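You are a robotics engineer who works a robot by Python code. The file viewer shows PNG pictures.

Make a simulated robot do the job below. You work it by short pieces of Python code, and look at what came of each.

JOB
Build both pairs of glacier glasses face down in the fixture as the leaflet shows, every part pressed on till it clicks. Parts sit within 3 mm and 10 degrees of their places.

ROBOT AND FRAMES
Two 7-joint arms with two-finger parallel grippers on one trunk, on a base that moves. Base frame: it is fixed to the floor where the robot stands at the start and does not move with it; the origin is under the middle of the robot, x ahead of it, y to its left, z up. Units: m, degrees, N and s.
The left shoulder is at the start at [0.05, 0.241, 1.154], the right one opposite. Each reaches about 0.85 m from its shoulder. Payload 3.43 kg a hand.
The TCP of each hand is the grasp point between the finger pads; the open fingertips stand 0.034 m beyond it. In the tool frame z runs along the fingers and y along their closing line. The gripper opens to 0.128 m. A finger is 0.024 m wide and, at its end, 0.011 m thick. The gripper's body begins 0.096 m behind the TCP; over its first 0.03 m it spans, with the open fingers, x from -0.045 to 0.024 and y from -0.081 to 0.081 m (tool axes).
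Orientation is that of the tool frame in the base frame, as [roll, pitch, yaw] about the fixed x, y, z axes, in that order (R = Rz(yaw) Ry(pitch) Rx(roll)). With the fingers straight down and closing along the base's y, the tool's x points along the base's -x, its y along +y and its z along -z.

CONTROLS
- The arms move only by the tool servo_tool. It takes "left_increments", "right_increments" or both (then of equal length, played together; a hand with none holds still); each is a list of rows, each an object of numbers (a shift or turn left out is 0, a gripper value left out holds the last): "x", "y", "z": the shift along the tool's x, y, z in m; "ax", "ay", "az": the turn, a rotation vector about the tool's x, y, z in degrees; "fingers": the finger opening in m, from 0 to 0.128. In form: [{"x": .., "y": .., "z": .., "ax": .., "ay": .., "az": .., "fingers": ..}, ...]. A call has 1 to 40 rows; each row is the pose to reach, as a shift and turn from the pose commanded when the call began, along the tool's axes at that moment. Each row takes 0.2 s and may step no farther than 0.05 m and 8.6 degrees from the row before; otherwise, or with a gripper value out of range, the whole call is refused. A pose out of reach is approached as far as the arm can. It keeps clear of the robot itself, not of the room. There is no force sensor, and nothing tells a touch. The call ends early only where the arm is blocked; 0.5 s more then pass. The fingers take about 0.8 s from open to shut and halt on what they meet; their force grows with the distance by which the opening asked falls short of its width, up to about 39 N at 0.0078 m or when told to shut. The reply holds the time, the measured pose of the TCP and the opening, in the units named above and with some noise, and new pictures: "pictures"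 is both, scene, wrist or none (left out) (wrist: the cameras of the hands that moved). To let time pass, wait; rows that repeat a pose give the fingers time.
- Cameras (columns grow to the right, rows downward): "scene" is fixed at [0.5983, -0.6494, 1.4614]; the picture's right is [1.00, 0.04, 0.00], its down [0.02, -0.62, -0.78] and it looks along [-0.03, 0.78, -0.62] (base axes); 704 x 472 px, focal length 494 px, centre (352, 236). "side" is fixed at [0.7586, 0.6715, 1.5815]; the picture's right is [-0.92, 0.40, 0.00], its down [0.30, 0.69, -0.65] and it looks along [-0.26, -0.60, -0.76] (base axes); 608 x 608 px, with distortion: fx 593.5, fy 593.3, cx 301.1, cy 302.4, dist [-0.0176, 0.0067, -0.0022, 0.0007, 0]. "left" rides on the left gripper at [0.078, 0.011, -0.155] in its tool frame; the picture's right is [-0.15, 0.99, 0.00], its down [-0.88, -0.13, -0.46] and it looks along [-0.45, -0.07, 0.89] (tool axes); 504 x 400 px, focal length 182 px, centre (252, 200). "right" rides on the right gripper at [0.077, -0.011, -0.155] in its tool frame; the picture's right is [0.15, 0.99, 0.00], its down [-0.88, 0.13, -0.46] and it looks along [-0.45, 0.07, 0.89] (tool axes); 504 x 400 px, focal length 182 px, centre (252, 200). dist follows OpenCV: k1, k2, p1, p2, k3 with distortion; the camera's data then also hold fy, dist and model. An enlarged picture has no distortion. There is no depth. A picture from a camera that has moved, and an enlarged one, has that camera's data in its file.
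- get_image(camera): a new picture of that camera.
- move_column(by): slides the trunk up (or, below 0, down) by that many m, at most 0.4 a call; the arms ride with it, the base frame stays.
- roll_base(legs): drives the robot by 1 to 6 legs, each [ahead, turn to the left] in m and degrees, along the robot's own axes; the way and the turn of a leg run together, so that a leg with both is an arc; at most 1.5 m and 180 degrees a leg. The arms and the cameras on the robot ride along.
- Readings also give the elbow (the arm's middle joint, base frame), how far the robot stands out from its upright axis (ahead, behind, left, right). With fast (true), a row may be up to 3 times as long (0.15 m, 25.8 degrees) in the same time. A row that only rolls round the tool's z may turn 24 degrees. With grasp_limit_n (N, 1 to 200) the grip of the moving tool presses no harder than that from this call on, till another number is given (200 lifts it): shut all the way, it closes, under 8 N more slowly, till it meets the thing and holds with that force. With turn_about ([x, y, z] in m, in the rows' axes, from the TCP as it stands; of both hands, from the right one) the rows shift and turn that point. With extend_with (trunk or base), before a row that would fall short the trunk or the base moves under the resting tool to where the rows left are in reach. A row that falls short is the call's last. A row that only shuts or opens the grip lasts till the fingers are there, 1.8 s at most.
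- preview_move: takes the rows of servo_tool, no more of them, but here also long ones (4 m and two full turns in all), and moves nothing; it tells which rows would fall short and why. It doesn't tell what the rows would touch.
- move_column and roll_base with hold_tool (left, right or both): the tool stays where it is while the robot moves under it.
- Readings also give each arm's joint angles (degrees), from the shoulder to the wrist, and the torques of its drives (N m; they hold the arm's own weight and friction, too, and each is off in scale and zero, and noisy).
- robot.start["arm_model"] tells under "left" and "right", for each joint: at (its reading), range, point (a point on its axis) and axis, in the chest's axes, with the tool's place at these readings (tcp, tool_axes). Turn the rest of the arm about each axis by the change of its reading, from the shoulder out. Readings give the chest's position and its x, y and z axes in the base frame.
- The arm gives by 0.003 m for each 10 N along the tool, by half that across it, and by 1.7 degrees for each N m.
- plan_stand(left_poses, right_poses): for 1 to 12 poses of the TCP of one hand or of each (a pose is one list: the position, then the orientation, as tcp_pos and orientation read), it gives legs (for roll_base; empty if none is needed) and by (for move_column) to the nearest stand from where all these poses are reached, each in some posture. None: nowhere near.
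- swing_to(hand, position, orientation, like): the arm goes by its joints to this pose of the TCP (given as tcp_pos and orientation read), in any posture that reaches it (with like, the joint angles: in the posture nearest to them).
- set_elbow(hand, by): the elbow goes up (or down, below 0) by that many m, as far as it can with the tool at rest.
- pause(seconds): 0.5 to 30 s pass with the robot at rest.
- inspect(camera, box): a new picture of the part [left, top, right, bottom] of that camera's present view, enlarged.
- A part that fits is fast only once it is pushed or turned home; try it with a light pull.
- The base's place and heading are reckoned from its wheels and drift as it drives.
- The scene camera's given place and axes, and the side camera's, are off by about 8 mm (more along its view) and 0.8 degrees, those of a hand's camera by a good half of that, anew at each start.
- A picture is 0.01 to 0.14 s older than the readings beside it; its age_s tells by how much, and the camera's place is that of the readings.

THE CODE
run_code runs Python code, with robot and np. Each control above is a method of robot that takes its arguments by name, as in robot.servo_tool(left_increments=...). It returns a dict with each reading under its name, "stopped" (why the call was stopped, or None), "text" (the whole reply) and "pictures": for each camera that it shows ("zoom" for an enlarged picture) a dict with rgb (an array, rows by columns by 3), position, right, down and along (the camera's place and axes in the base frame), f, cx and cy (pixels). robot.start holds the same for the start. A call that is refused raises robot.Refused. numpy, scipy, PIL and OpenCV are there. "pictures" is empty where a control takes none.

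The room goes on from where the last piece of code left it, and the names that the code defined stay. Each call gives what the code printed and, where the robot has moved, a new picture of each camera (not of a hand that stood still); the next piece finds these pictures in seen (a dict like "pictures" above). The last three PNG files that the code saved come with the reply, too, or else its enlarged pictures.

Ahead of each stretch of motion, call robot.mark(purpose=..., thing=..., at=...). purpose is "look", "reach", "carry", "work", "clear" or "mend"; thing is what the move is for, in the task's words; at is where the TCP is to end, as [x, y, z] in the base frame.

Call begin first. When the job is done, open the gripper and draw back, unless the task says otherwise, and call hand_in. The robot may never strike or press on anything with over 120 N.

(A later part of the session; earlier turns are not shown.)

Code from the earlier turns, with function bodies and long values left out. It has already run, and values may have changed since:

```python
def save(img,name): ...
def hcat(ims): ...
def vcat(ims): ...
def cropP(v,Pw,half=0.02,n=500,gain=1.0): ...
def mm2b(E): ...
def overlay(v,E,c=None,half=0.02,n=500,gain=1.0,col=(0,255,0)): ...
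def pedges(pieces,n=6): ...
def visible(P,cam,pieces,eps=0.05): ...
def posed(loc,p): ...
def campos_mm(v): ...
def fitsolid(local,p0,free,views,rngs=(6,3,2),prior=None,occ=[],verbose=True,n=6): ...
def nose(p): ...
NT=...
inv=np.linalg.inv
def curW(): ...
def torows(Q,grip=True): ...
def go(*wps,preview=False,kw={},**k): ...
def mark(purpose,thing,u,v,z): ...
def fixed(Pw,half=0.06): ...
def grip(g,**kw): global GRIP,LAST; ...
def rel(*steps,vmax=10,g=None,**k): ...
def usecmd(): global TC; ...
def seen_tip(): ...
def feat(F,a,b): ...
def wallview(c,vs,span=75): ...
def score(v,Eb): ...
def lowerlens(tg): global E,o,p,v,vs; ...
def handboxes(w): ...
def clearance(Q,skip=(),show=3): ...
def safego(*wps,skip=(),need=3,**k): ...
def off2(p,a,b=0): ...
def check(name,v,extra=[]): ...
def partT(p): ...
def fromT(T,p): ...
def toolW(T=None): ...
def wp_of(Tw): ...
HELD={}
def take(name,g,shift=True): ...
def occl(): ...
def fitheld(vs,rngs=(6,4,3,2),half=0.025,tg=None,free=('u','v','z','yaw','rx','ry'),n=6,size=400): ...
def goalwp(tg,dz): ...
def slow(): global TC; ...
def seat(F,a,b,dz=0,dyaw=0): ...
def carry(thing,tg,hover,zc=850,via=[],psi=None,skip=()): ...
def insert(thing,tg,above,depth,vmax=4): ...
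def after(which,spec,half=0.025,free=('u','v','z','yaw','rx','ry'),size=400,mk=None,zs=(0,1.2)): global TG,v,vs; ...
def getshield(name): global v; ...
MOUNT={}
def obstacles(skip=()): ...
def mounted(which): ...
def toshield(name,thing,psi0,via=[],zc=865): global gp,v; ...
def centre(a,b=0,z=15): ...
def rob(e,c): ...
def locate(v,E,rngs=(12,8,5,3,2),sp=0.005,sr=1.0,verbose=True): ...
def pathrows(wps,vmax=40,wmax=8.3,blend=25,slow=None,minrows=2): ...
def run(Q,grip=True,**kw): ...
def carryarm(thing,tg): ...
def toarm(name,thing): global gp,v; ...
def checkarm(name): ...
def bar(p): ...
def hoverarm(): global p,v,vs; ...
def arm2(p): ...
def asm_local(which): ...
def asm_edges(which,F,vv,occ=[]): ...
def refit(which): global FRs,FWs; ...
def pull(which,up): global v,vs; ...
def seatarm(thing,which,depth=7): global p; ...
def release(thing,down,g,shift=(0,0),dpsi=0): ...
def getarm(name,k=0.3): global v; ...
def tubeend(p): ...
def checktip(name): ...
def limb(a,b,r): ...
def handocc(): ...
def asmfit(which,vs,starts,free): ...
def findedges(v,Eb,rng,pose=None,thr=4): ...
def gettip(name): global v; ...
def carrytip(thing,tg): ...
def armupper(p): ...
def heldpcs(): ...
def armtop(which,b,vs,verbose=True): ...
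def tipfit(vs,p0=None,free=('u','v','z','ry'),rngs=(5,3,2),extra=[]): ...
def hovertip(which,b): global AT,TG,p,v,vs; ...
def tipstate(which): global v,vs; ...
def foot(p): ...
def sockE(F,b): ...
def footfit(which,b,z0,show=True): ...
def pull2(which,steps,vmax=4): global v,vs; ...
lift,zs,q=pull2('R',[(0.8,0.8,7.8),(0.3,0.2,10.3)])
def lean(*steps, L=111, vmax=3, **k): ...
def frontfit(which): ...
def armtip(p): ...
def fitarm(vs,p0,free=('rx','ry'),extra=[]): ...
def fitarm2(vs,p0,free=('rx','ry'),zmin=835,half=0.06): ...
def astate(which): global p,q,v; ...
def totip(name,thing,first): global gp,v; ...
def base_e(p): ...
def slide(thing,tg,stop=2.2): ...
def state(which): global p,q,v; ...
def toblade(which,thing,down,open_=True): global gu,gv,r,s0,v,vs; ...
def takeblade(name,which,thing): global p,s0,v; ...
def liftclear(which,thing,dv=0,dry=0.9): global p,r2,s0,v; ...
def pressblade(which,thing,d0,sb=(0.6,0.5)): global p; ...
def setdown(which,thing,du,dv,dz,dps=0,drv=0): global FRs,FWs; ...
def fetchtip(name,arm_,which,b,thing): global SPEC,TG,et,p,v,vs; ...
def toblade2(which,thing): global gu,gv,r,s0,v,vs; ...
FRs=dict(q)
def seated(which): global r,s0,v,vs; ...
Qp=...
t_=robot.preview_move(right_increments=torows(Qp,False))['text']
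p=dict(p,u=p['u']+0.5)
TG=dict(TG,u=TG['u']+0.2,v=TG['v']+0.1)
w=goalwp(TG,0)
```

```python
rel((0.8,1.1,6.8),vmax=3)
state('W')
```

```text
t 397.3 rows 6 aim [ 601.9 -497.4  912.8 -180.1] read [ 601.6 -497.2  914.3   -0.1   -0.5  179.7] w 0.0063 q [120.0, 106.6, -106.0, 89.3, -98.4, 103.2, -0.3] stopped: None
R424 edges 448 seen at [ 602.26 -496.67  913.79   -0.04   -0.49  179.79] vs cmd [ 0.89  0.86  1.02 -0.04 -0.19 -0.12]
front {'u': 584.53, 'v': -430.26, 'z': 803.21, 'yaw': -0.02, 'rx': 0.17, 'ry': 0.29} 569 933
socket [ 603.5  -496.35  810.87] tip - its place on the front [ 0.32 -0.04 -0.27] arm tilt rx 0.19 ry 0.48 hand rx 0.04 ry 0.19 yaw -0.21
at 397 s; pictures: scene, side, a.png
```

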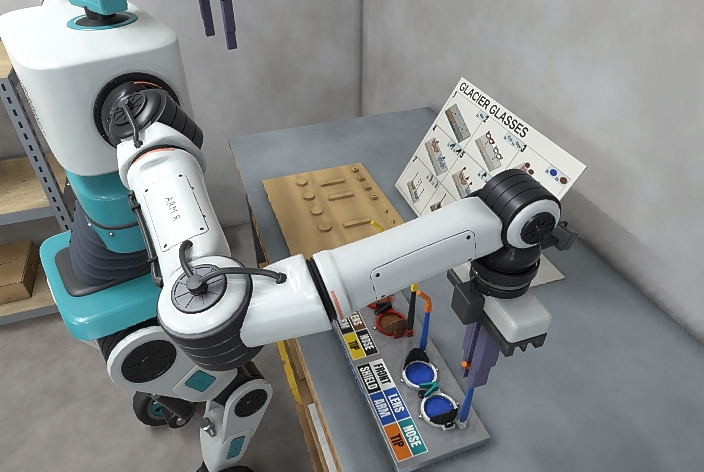

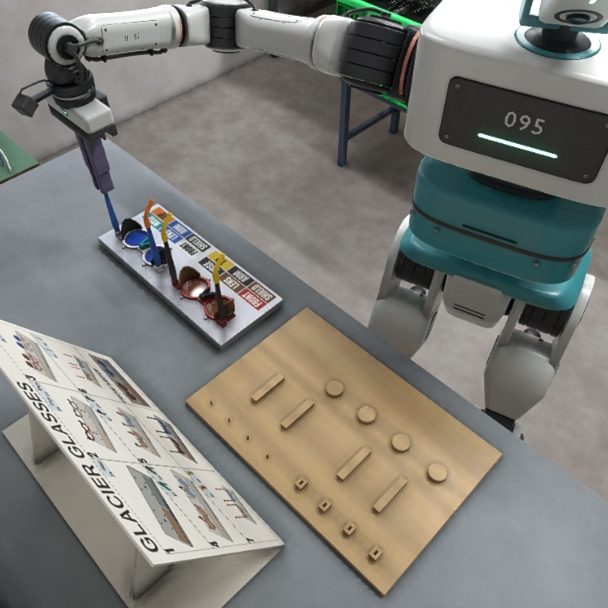

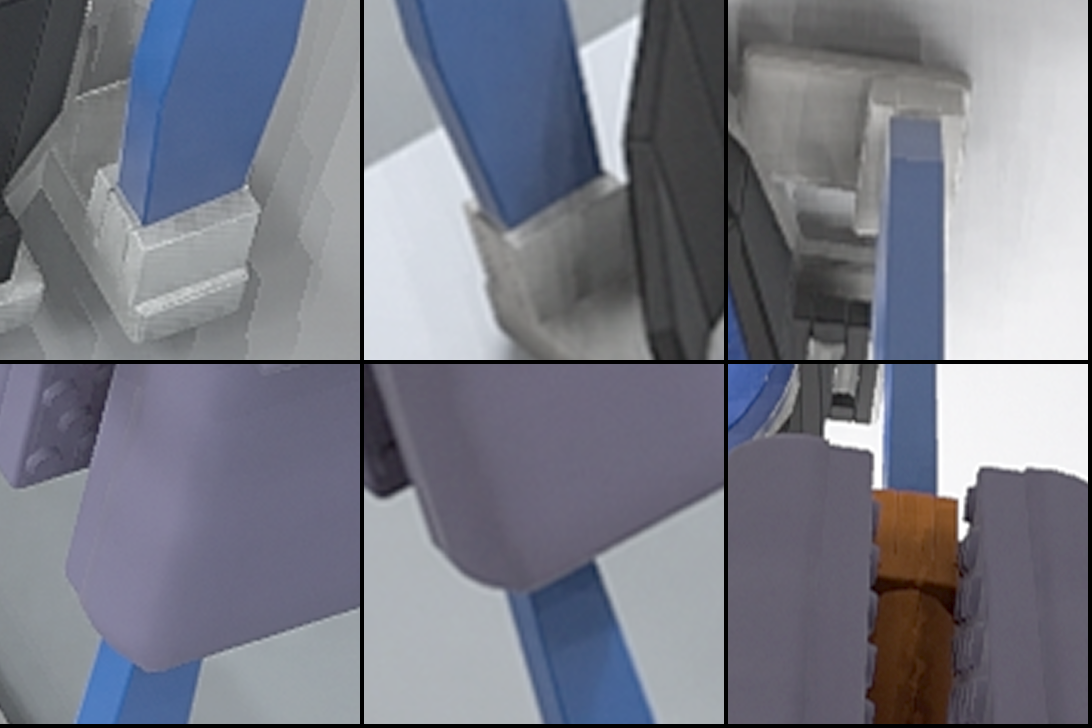

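```python
c=curW(); mark('clear','orange tip',c[0]+45,c[1],c[2]+30)
grip(16)
state('W'); FWs=dict(q); mounted('W')
def tubefit(which,b):
    F=FWs if which=='W' else FRs; p0=dict(HELD['p'],**seat(F,18.95,b,103.0),rx=0,ry=0); e=(partT(p0)@[-20.95,0,45.5,1])[:3]
    vs=fixed(e,0.015); return p0,e,vs
ims=[]
for which,b in(('R',66.06),('R',-66.06),('W',66.06),('W',-66.06)):
    p0,e,vs=tubefit(which,b); ims.append(vcat([overlay(vv,tubeend(p0),e,0.01,300,1.2) for vv in vs]))
save(hcat(ims),'b.png')
```

```text
grip 16 t 398.1 read [ 602.2 -497.   912.4   -0.1   -0.5  179.7] w 0.0162 None
R428 edges 440 seen at [ 602.1  -496.6   912.87   -0.03   -0.49  179.8 ] vs cmd [ 0.73  0.94  0.1  -0.03 -0.19 -0.11]
front {'u': 584.51, 'v': -430.22, 'z': 802.94, 'yaw': -0.02, 'rx': -0.05, 'ry': 0.06} 579 931
socket [ 603.45 -496.28  810.93] tip - its place on the front [ 0.58 -0.39 -1.25] arm tilt rx 0.19 ry 0.41 hand rx 0.03 ry 0.19 yaw -0.20
at 398 s; pictures: scene, right, side, a.png, b.png
```

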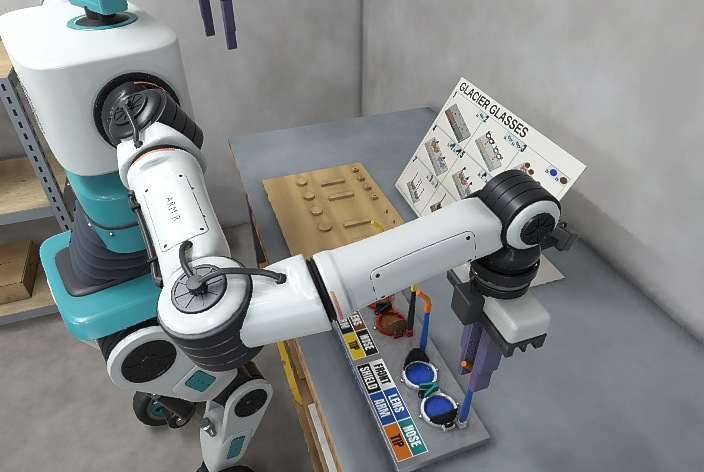

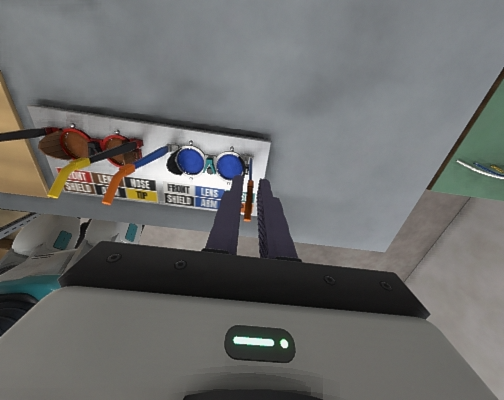

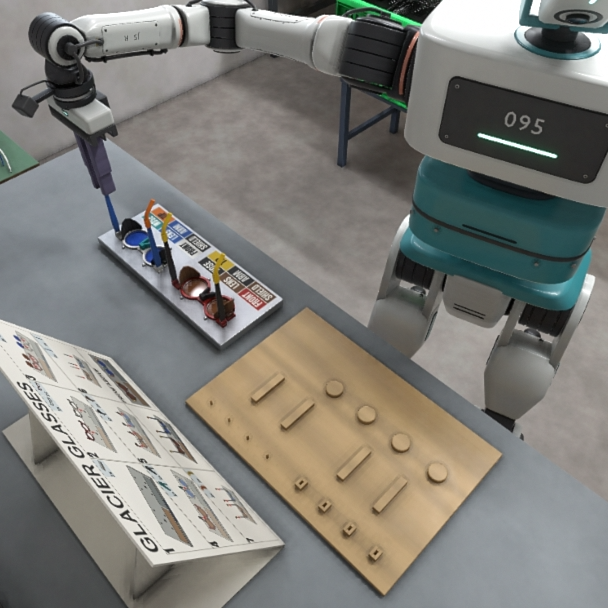

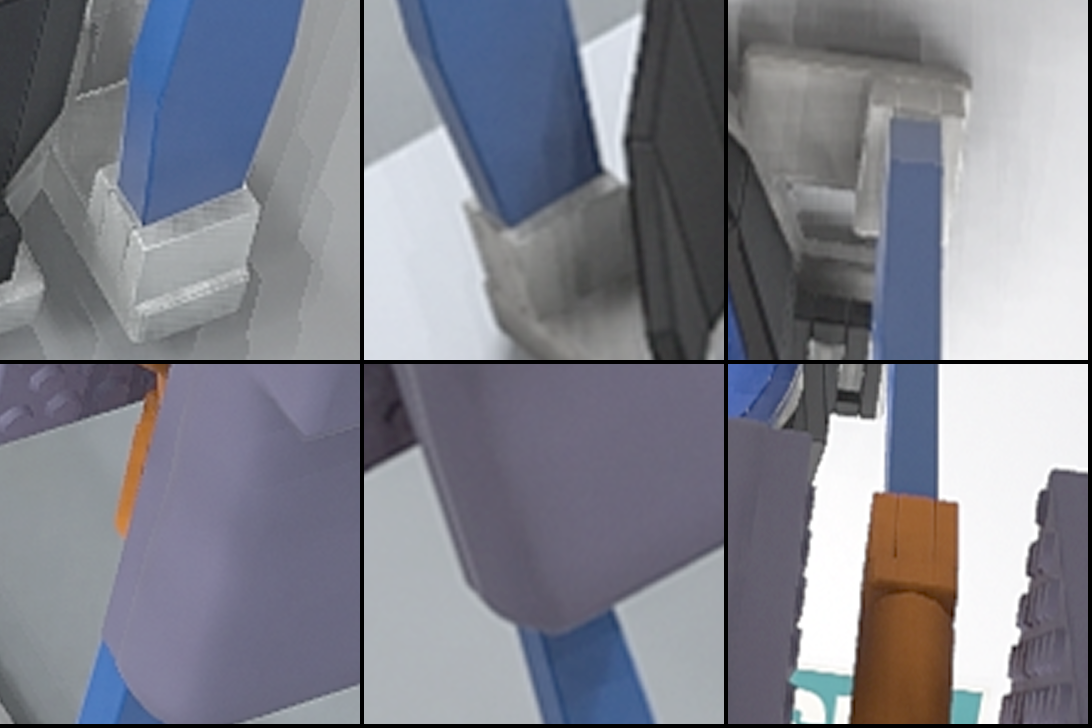

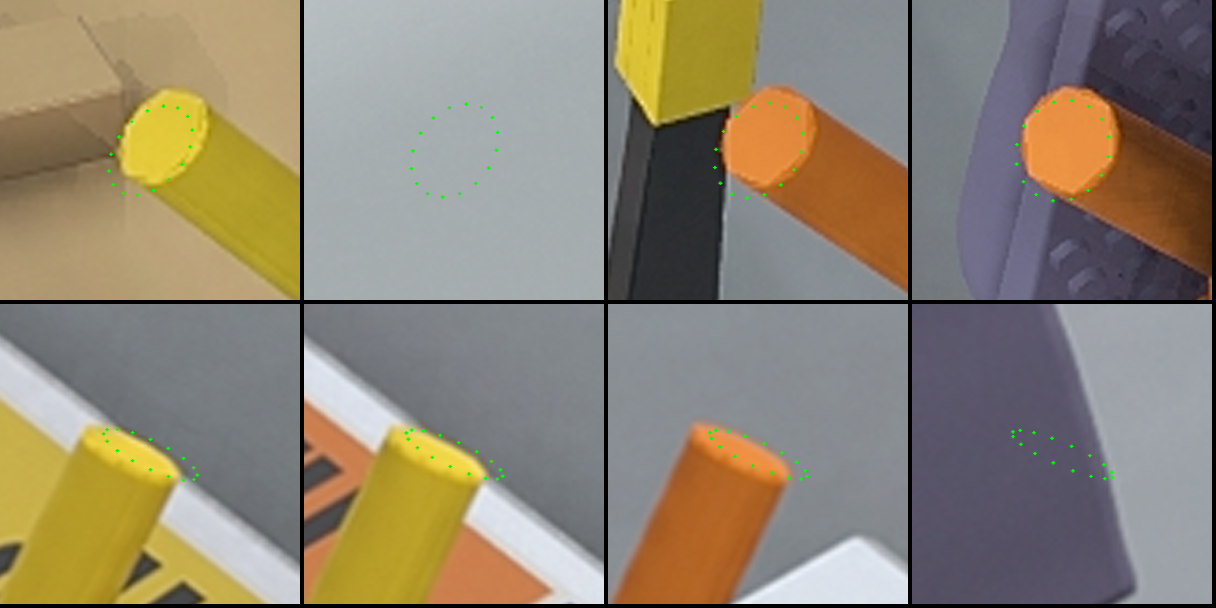

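```python
usecmd(); c=curW()
W=[dict(z=c[2]+62,g=50,s=18),dict(u=c[0]+5,v=c[1]-45,z=1050,g=80)]
Q=pathrows(W,blend=25,vmax=30)
t_=robot.preview_move(right_increments=torows(Q,True))['text']; print(len(Q),t_)
d=clearance(Q)
if 'every row is in reach' in t_ and d>2.5:
    mark('clear','glacier glasses',c[0]+5,c[1]-45,1050); run(Q,True)
    refit('R'); refit('W')
    vs=fixed((595,-340,860),0.2)
    save(hcat([cropP(vv,np.array([595,-340,865])/1000,0.19,900,1.2)[0] for vv in vs]),'a.png')
```

```text
9 every row is in reach
clear [('mO2', (3.8, [602.0, -497.0, 914.0, -180.0])), ('mB1', (6.2, [602.0, -497.0, 914.0, -180.0])), ('mSH2', (78.7, [602.0, -497.0, 914.0, -180.0]))]
t 400.9 rows 9 aim [ 606.6 -542.4 1050.  -180.1] read [ 607.7 -542.6 1050.9    0.1   -0.6 -180. ] w 0.0835 q [57.7, 98.9, -32.9, 70.0, -94.4, 115.7, -11.2] stopped: None
front R {'u': 584.55, 'v': -250.78, 'z': 802.94, 'yaw': 0.01, 'rx': -0.03, 'ry': 0.06} edges 600/947
front W {'u': 584.51, 'v': -430.23, 'z': 802.96, 'yaw': -0.03, 'rx': -0.07, 'ry': 0.05} edges 592/971
at 401 s; pictures: scene, right, side, a.png
```

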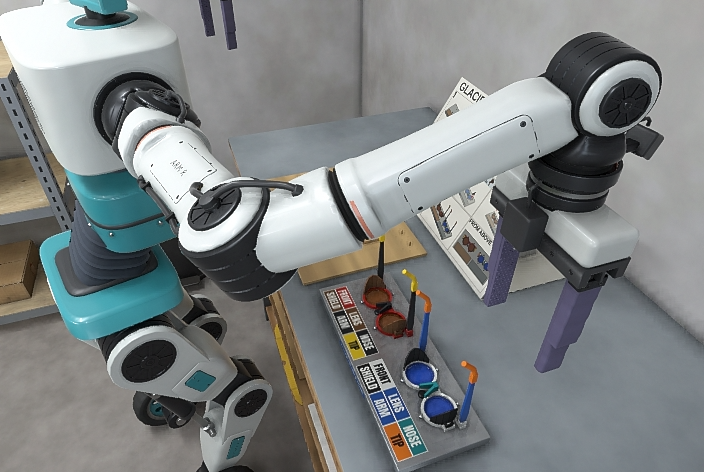

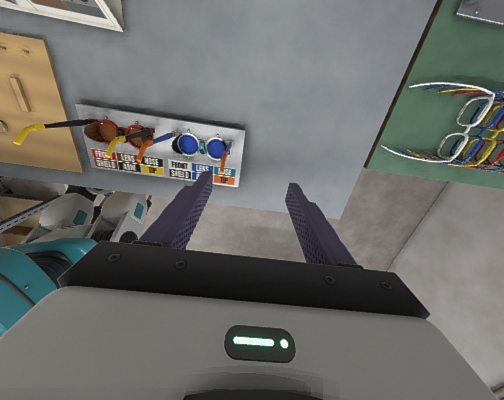

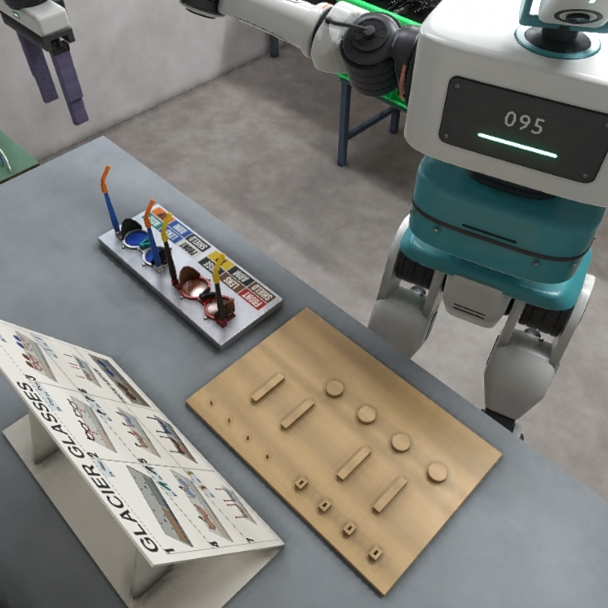

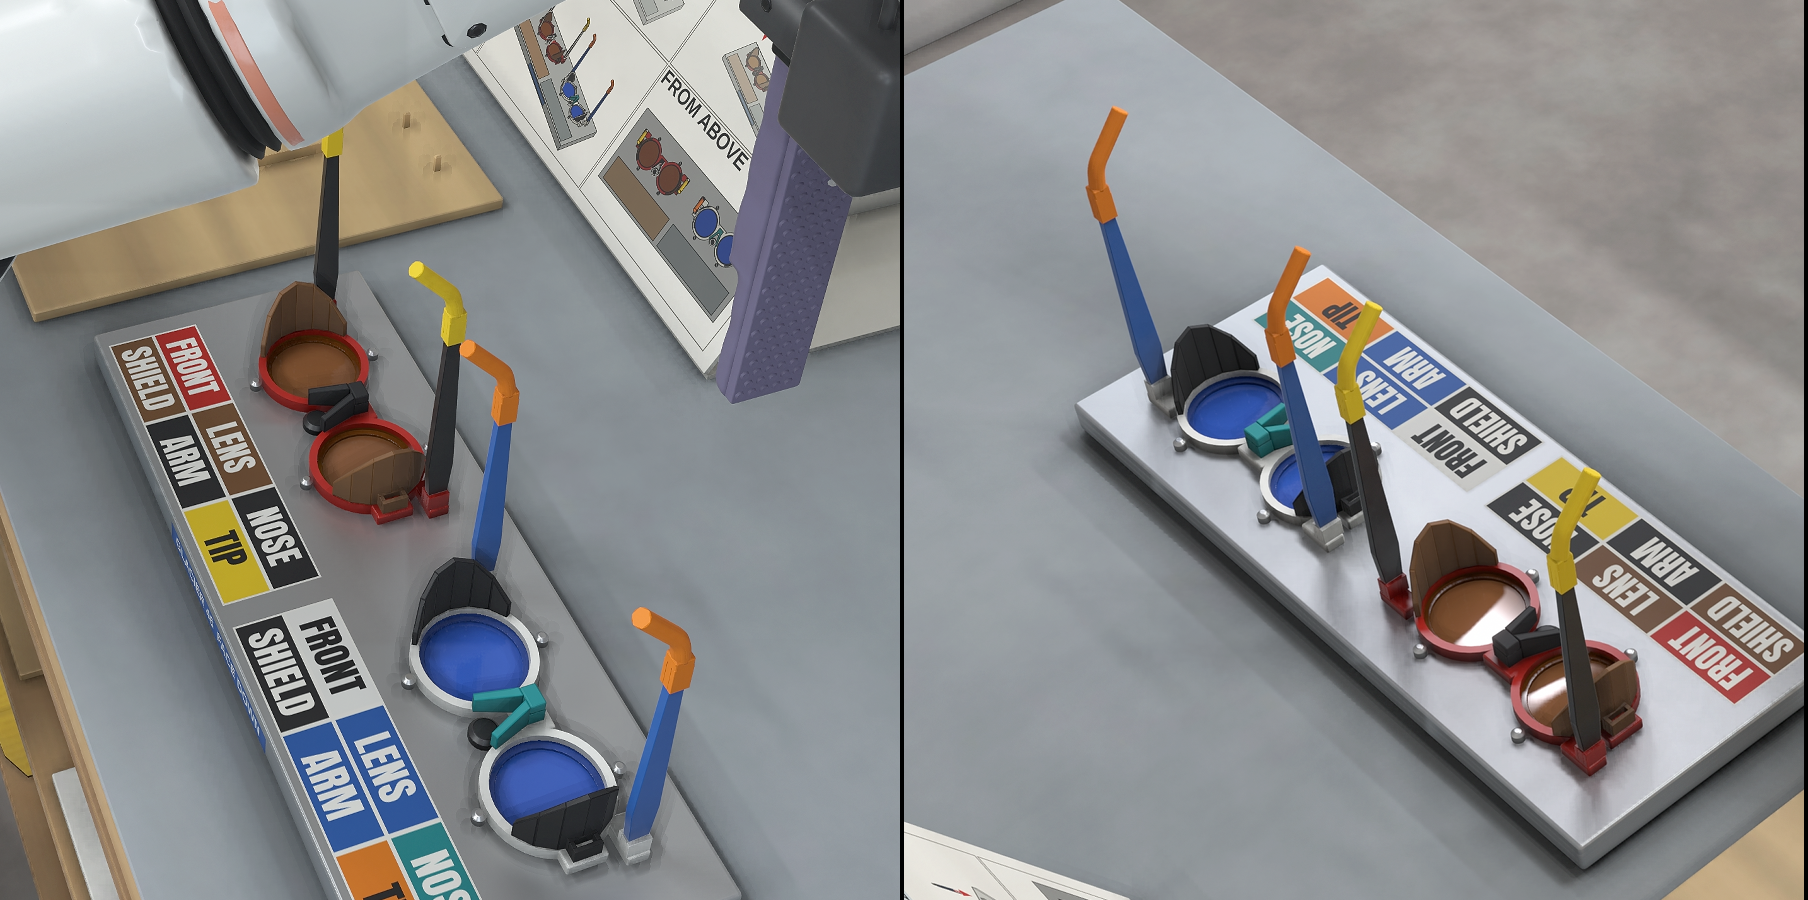

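```python
def pair(P,half,n=300,g=1.6):
    vs2=fixed(P,half*1.5); return vcat([cropP(vv,np.array(P)/1000,half,n,g)[0] for vv in vs2])
rows=[]
sides=(('R',1),('R',-1),('W',1),('W',-1))
FF=lambda w: FWs if w=='W' else FRs
save(hcat([pair((*feat(FF(w),18.95,s*66.06)[:2],809),0.013,380) for w,s in sides]),'a.png')
save(hcat([pair((*feat(FF(w),0,s*62)[:2],805),0.014,380,1.9) for w,s in sides]),'b.png')
save(hcat([pair((*feat(FF(w),18.95,s*66.06)[:2],909),0.013,300,1.3) for w,s in sides]+[pair((*feat(FF(w),6,0)[:2],808),0.018,300,1.8) for w in 'RW']),'f1.png')
```

```text
at 401 s; pictures: a.png, b.png, f1.png
```

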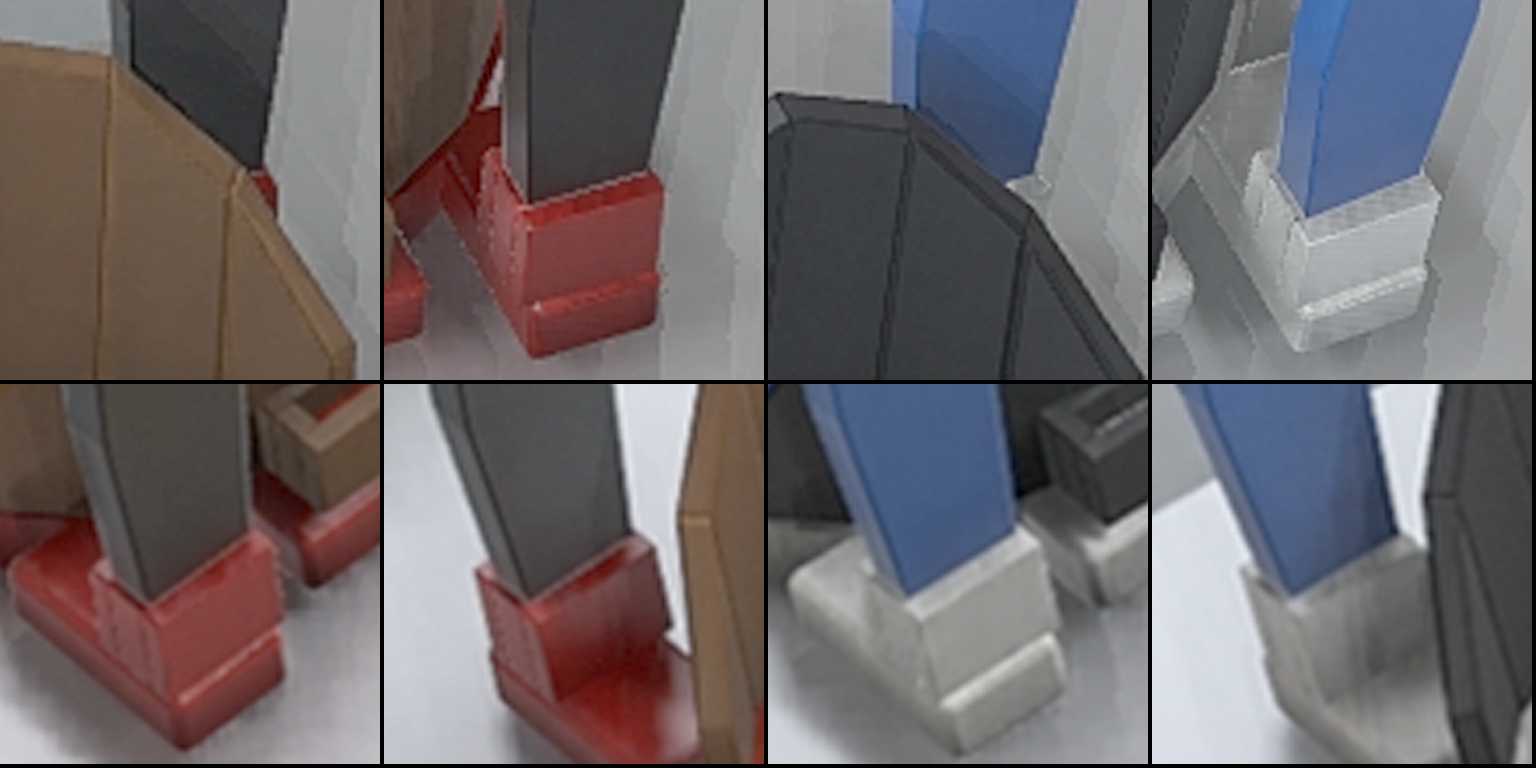

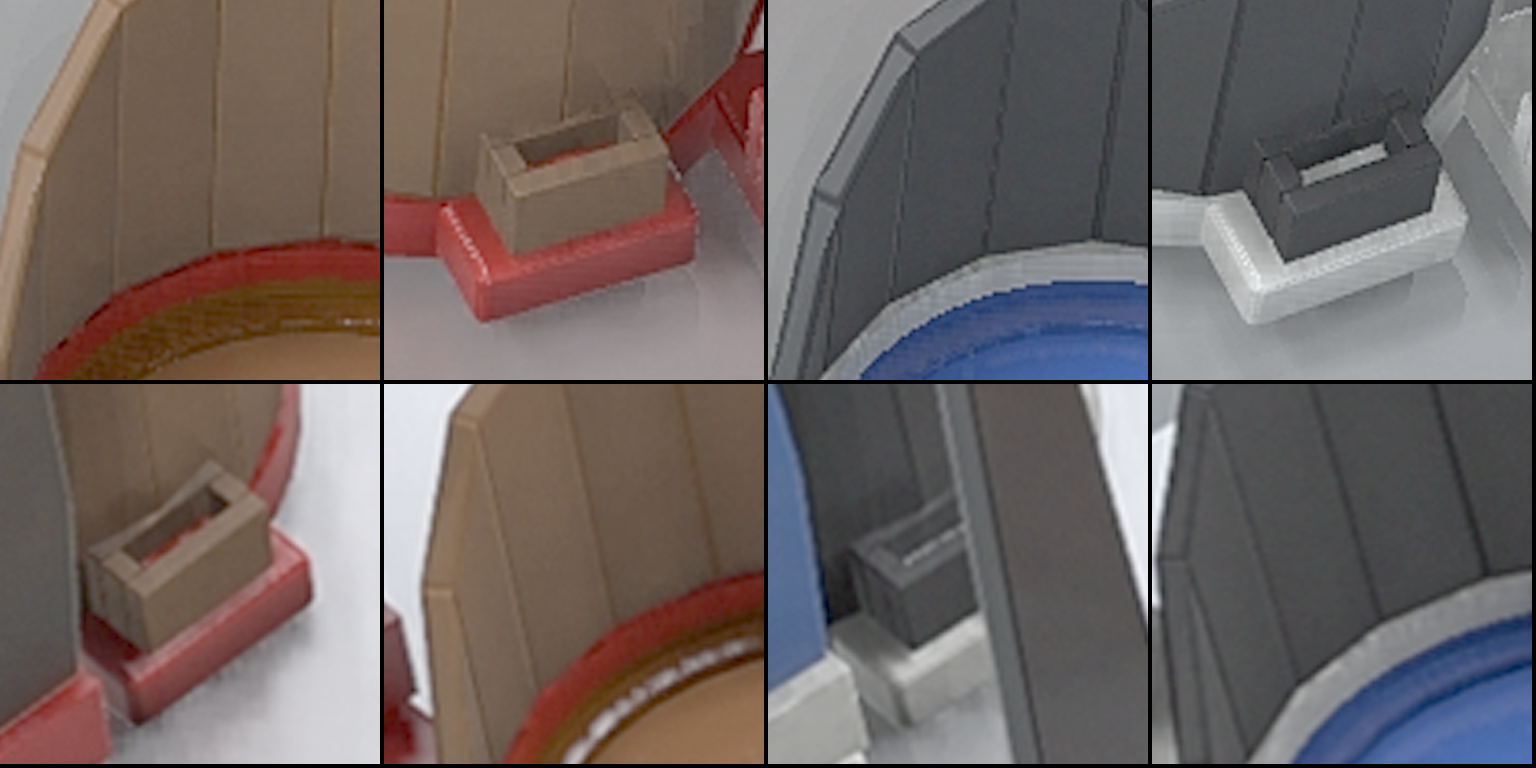

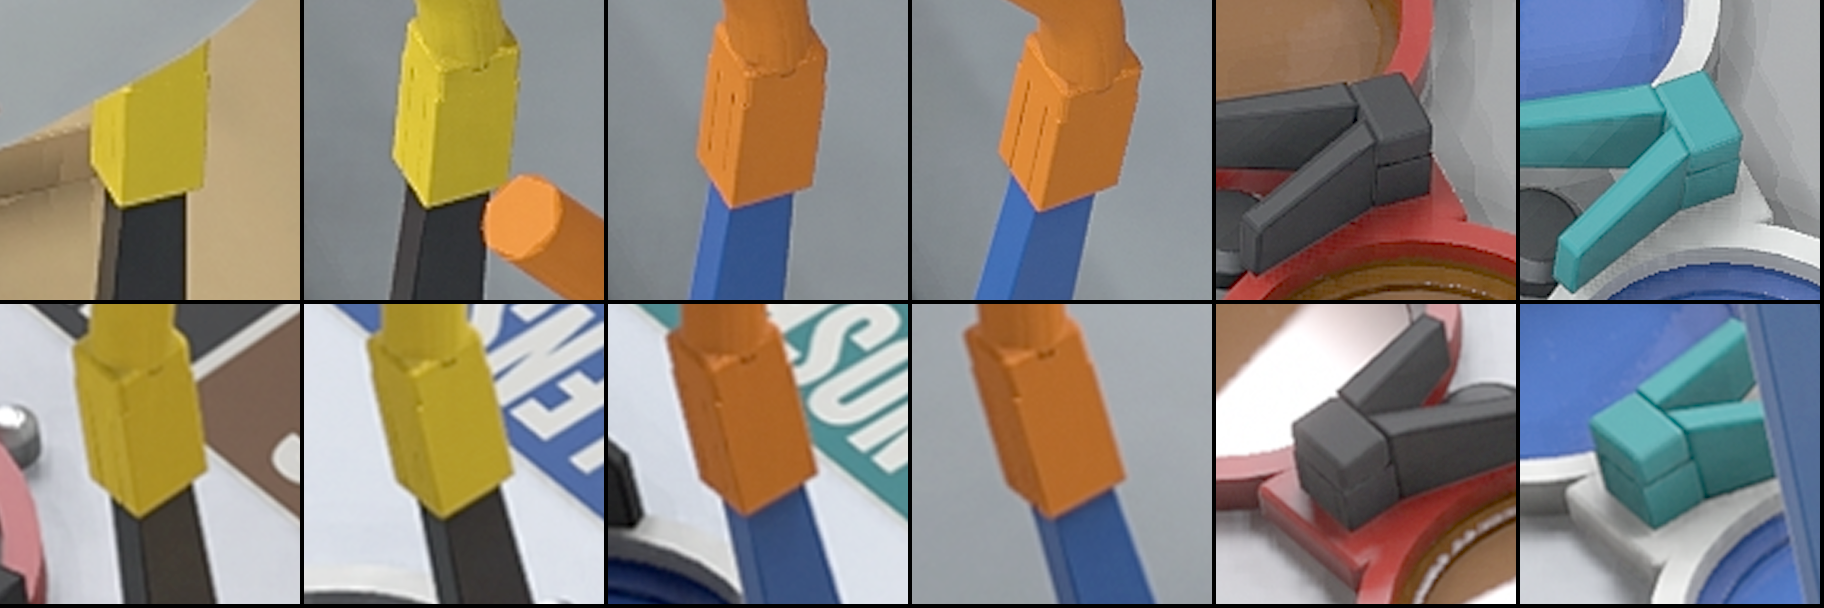

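```python
items=[(k,)+MOUNT[k] for k in MOUNT if k[0] in 'SYO']+[('nose'+w,nose,NT,w,(9,0,0,0)) for w in 'RW']
for k,m,p_,w,spec in items:
    F=FF(w); s=seat(F,*spec); p0=dict(p_,**s,rx=0,ry=0); pc=np.vstack(posed(m(p0),p0)).mean(0); vs=fixed(pc,0.04)
    occ=handocc()
    for k2,(m2,p2,w2,sp2) in MOUNT.items():
        if k2!=k: q2=dict(p2,**seat(FF(w2),*sp2),rx=0,ry=0); occ+=posed(m2(q2),q2)
    out=[]
    for z0 in(0,0.8,1.7):
        q=fitsolid(m,dict(p0,z=s['z']+z0),['u','v','z'],vs,rngs=(4,3,2),occ=occ,n=8,prior=dict(u=.5,v=.5,z=2),verbose=False)
        pcs=posed(m(q),q); E_=pedges(pcs,8); out.append((sum(score(vv,mm2b(E_[visible(E_[:,:3],campos_mm(vv),pcs+occ)])) for vv in vs),q))
    sc,q=max(out,key=lambda x:x[0]); print(k,w,np.round([q[a]-s[a] for a in 'uvz'],2),sc,[round(float(o[1]['z']-s['z']),2) for o in out])
rows=[]
for w,s_ in sides:
    c=feat(FF(w),0,s_*33.03); vs=fixed((c[0],c[1],802),0.035); rows.append(wallview(c,vs))
save(vcat(rows),'a.png')
```

```text
SH3 R [-0.02 -0.12  0.29] 520 [0.29, 0.28, 0.29]
SH4 W [ 0.04 -0.08  0.36] 415 [0.34, 0.35, 0.36]
SH2 W [-0.02  0.08  0.2 ] 587 [0.2, 0.2, 0.21]
SH1 R [-0.07  0.02  0.23] 558 [0.22, 0.23, 0.23]
Y1 R [ 0.4  -0.14  0.75] 38 [0.75, 0.87, 0.92]
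O1 W [-0.23 -0.04  0.72] 77 [0.46, 0.68, 0.72]
Y2 R [-0.26  0.    0.72] 73 [0.69, 0.72, 0.73]
O2 W [0.21 0.34 0.06] 95 [0.01, 0.02, 0.06]
noseR R [-0.04  0.07  0.34] 219 [0.34, 0.34, 0.35]
noseW W [-0.09 -0.07  0.24] 239 [0.24, 0.24, 0.23]
at 401 s; pictures: a.png
```

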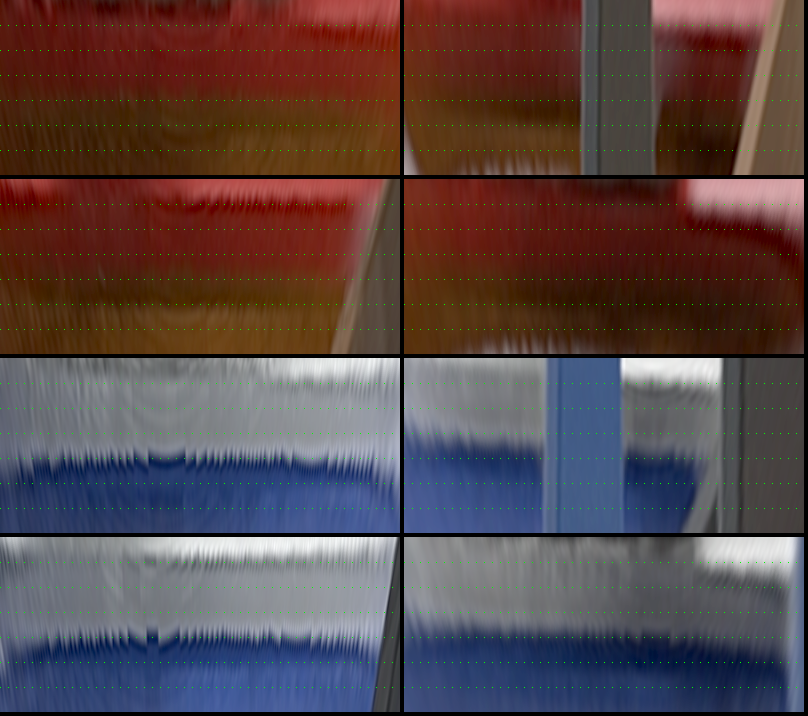

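Request:
hand_in()

```text
Handed in.
```

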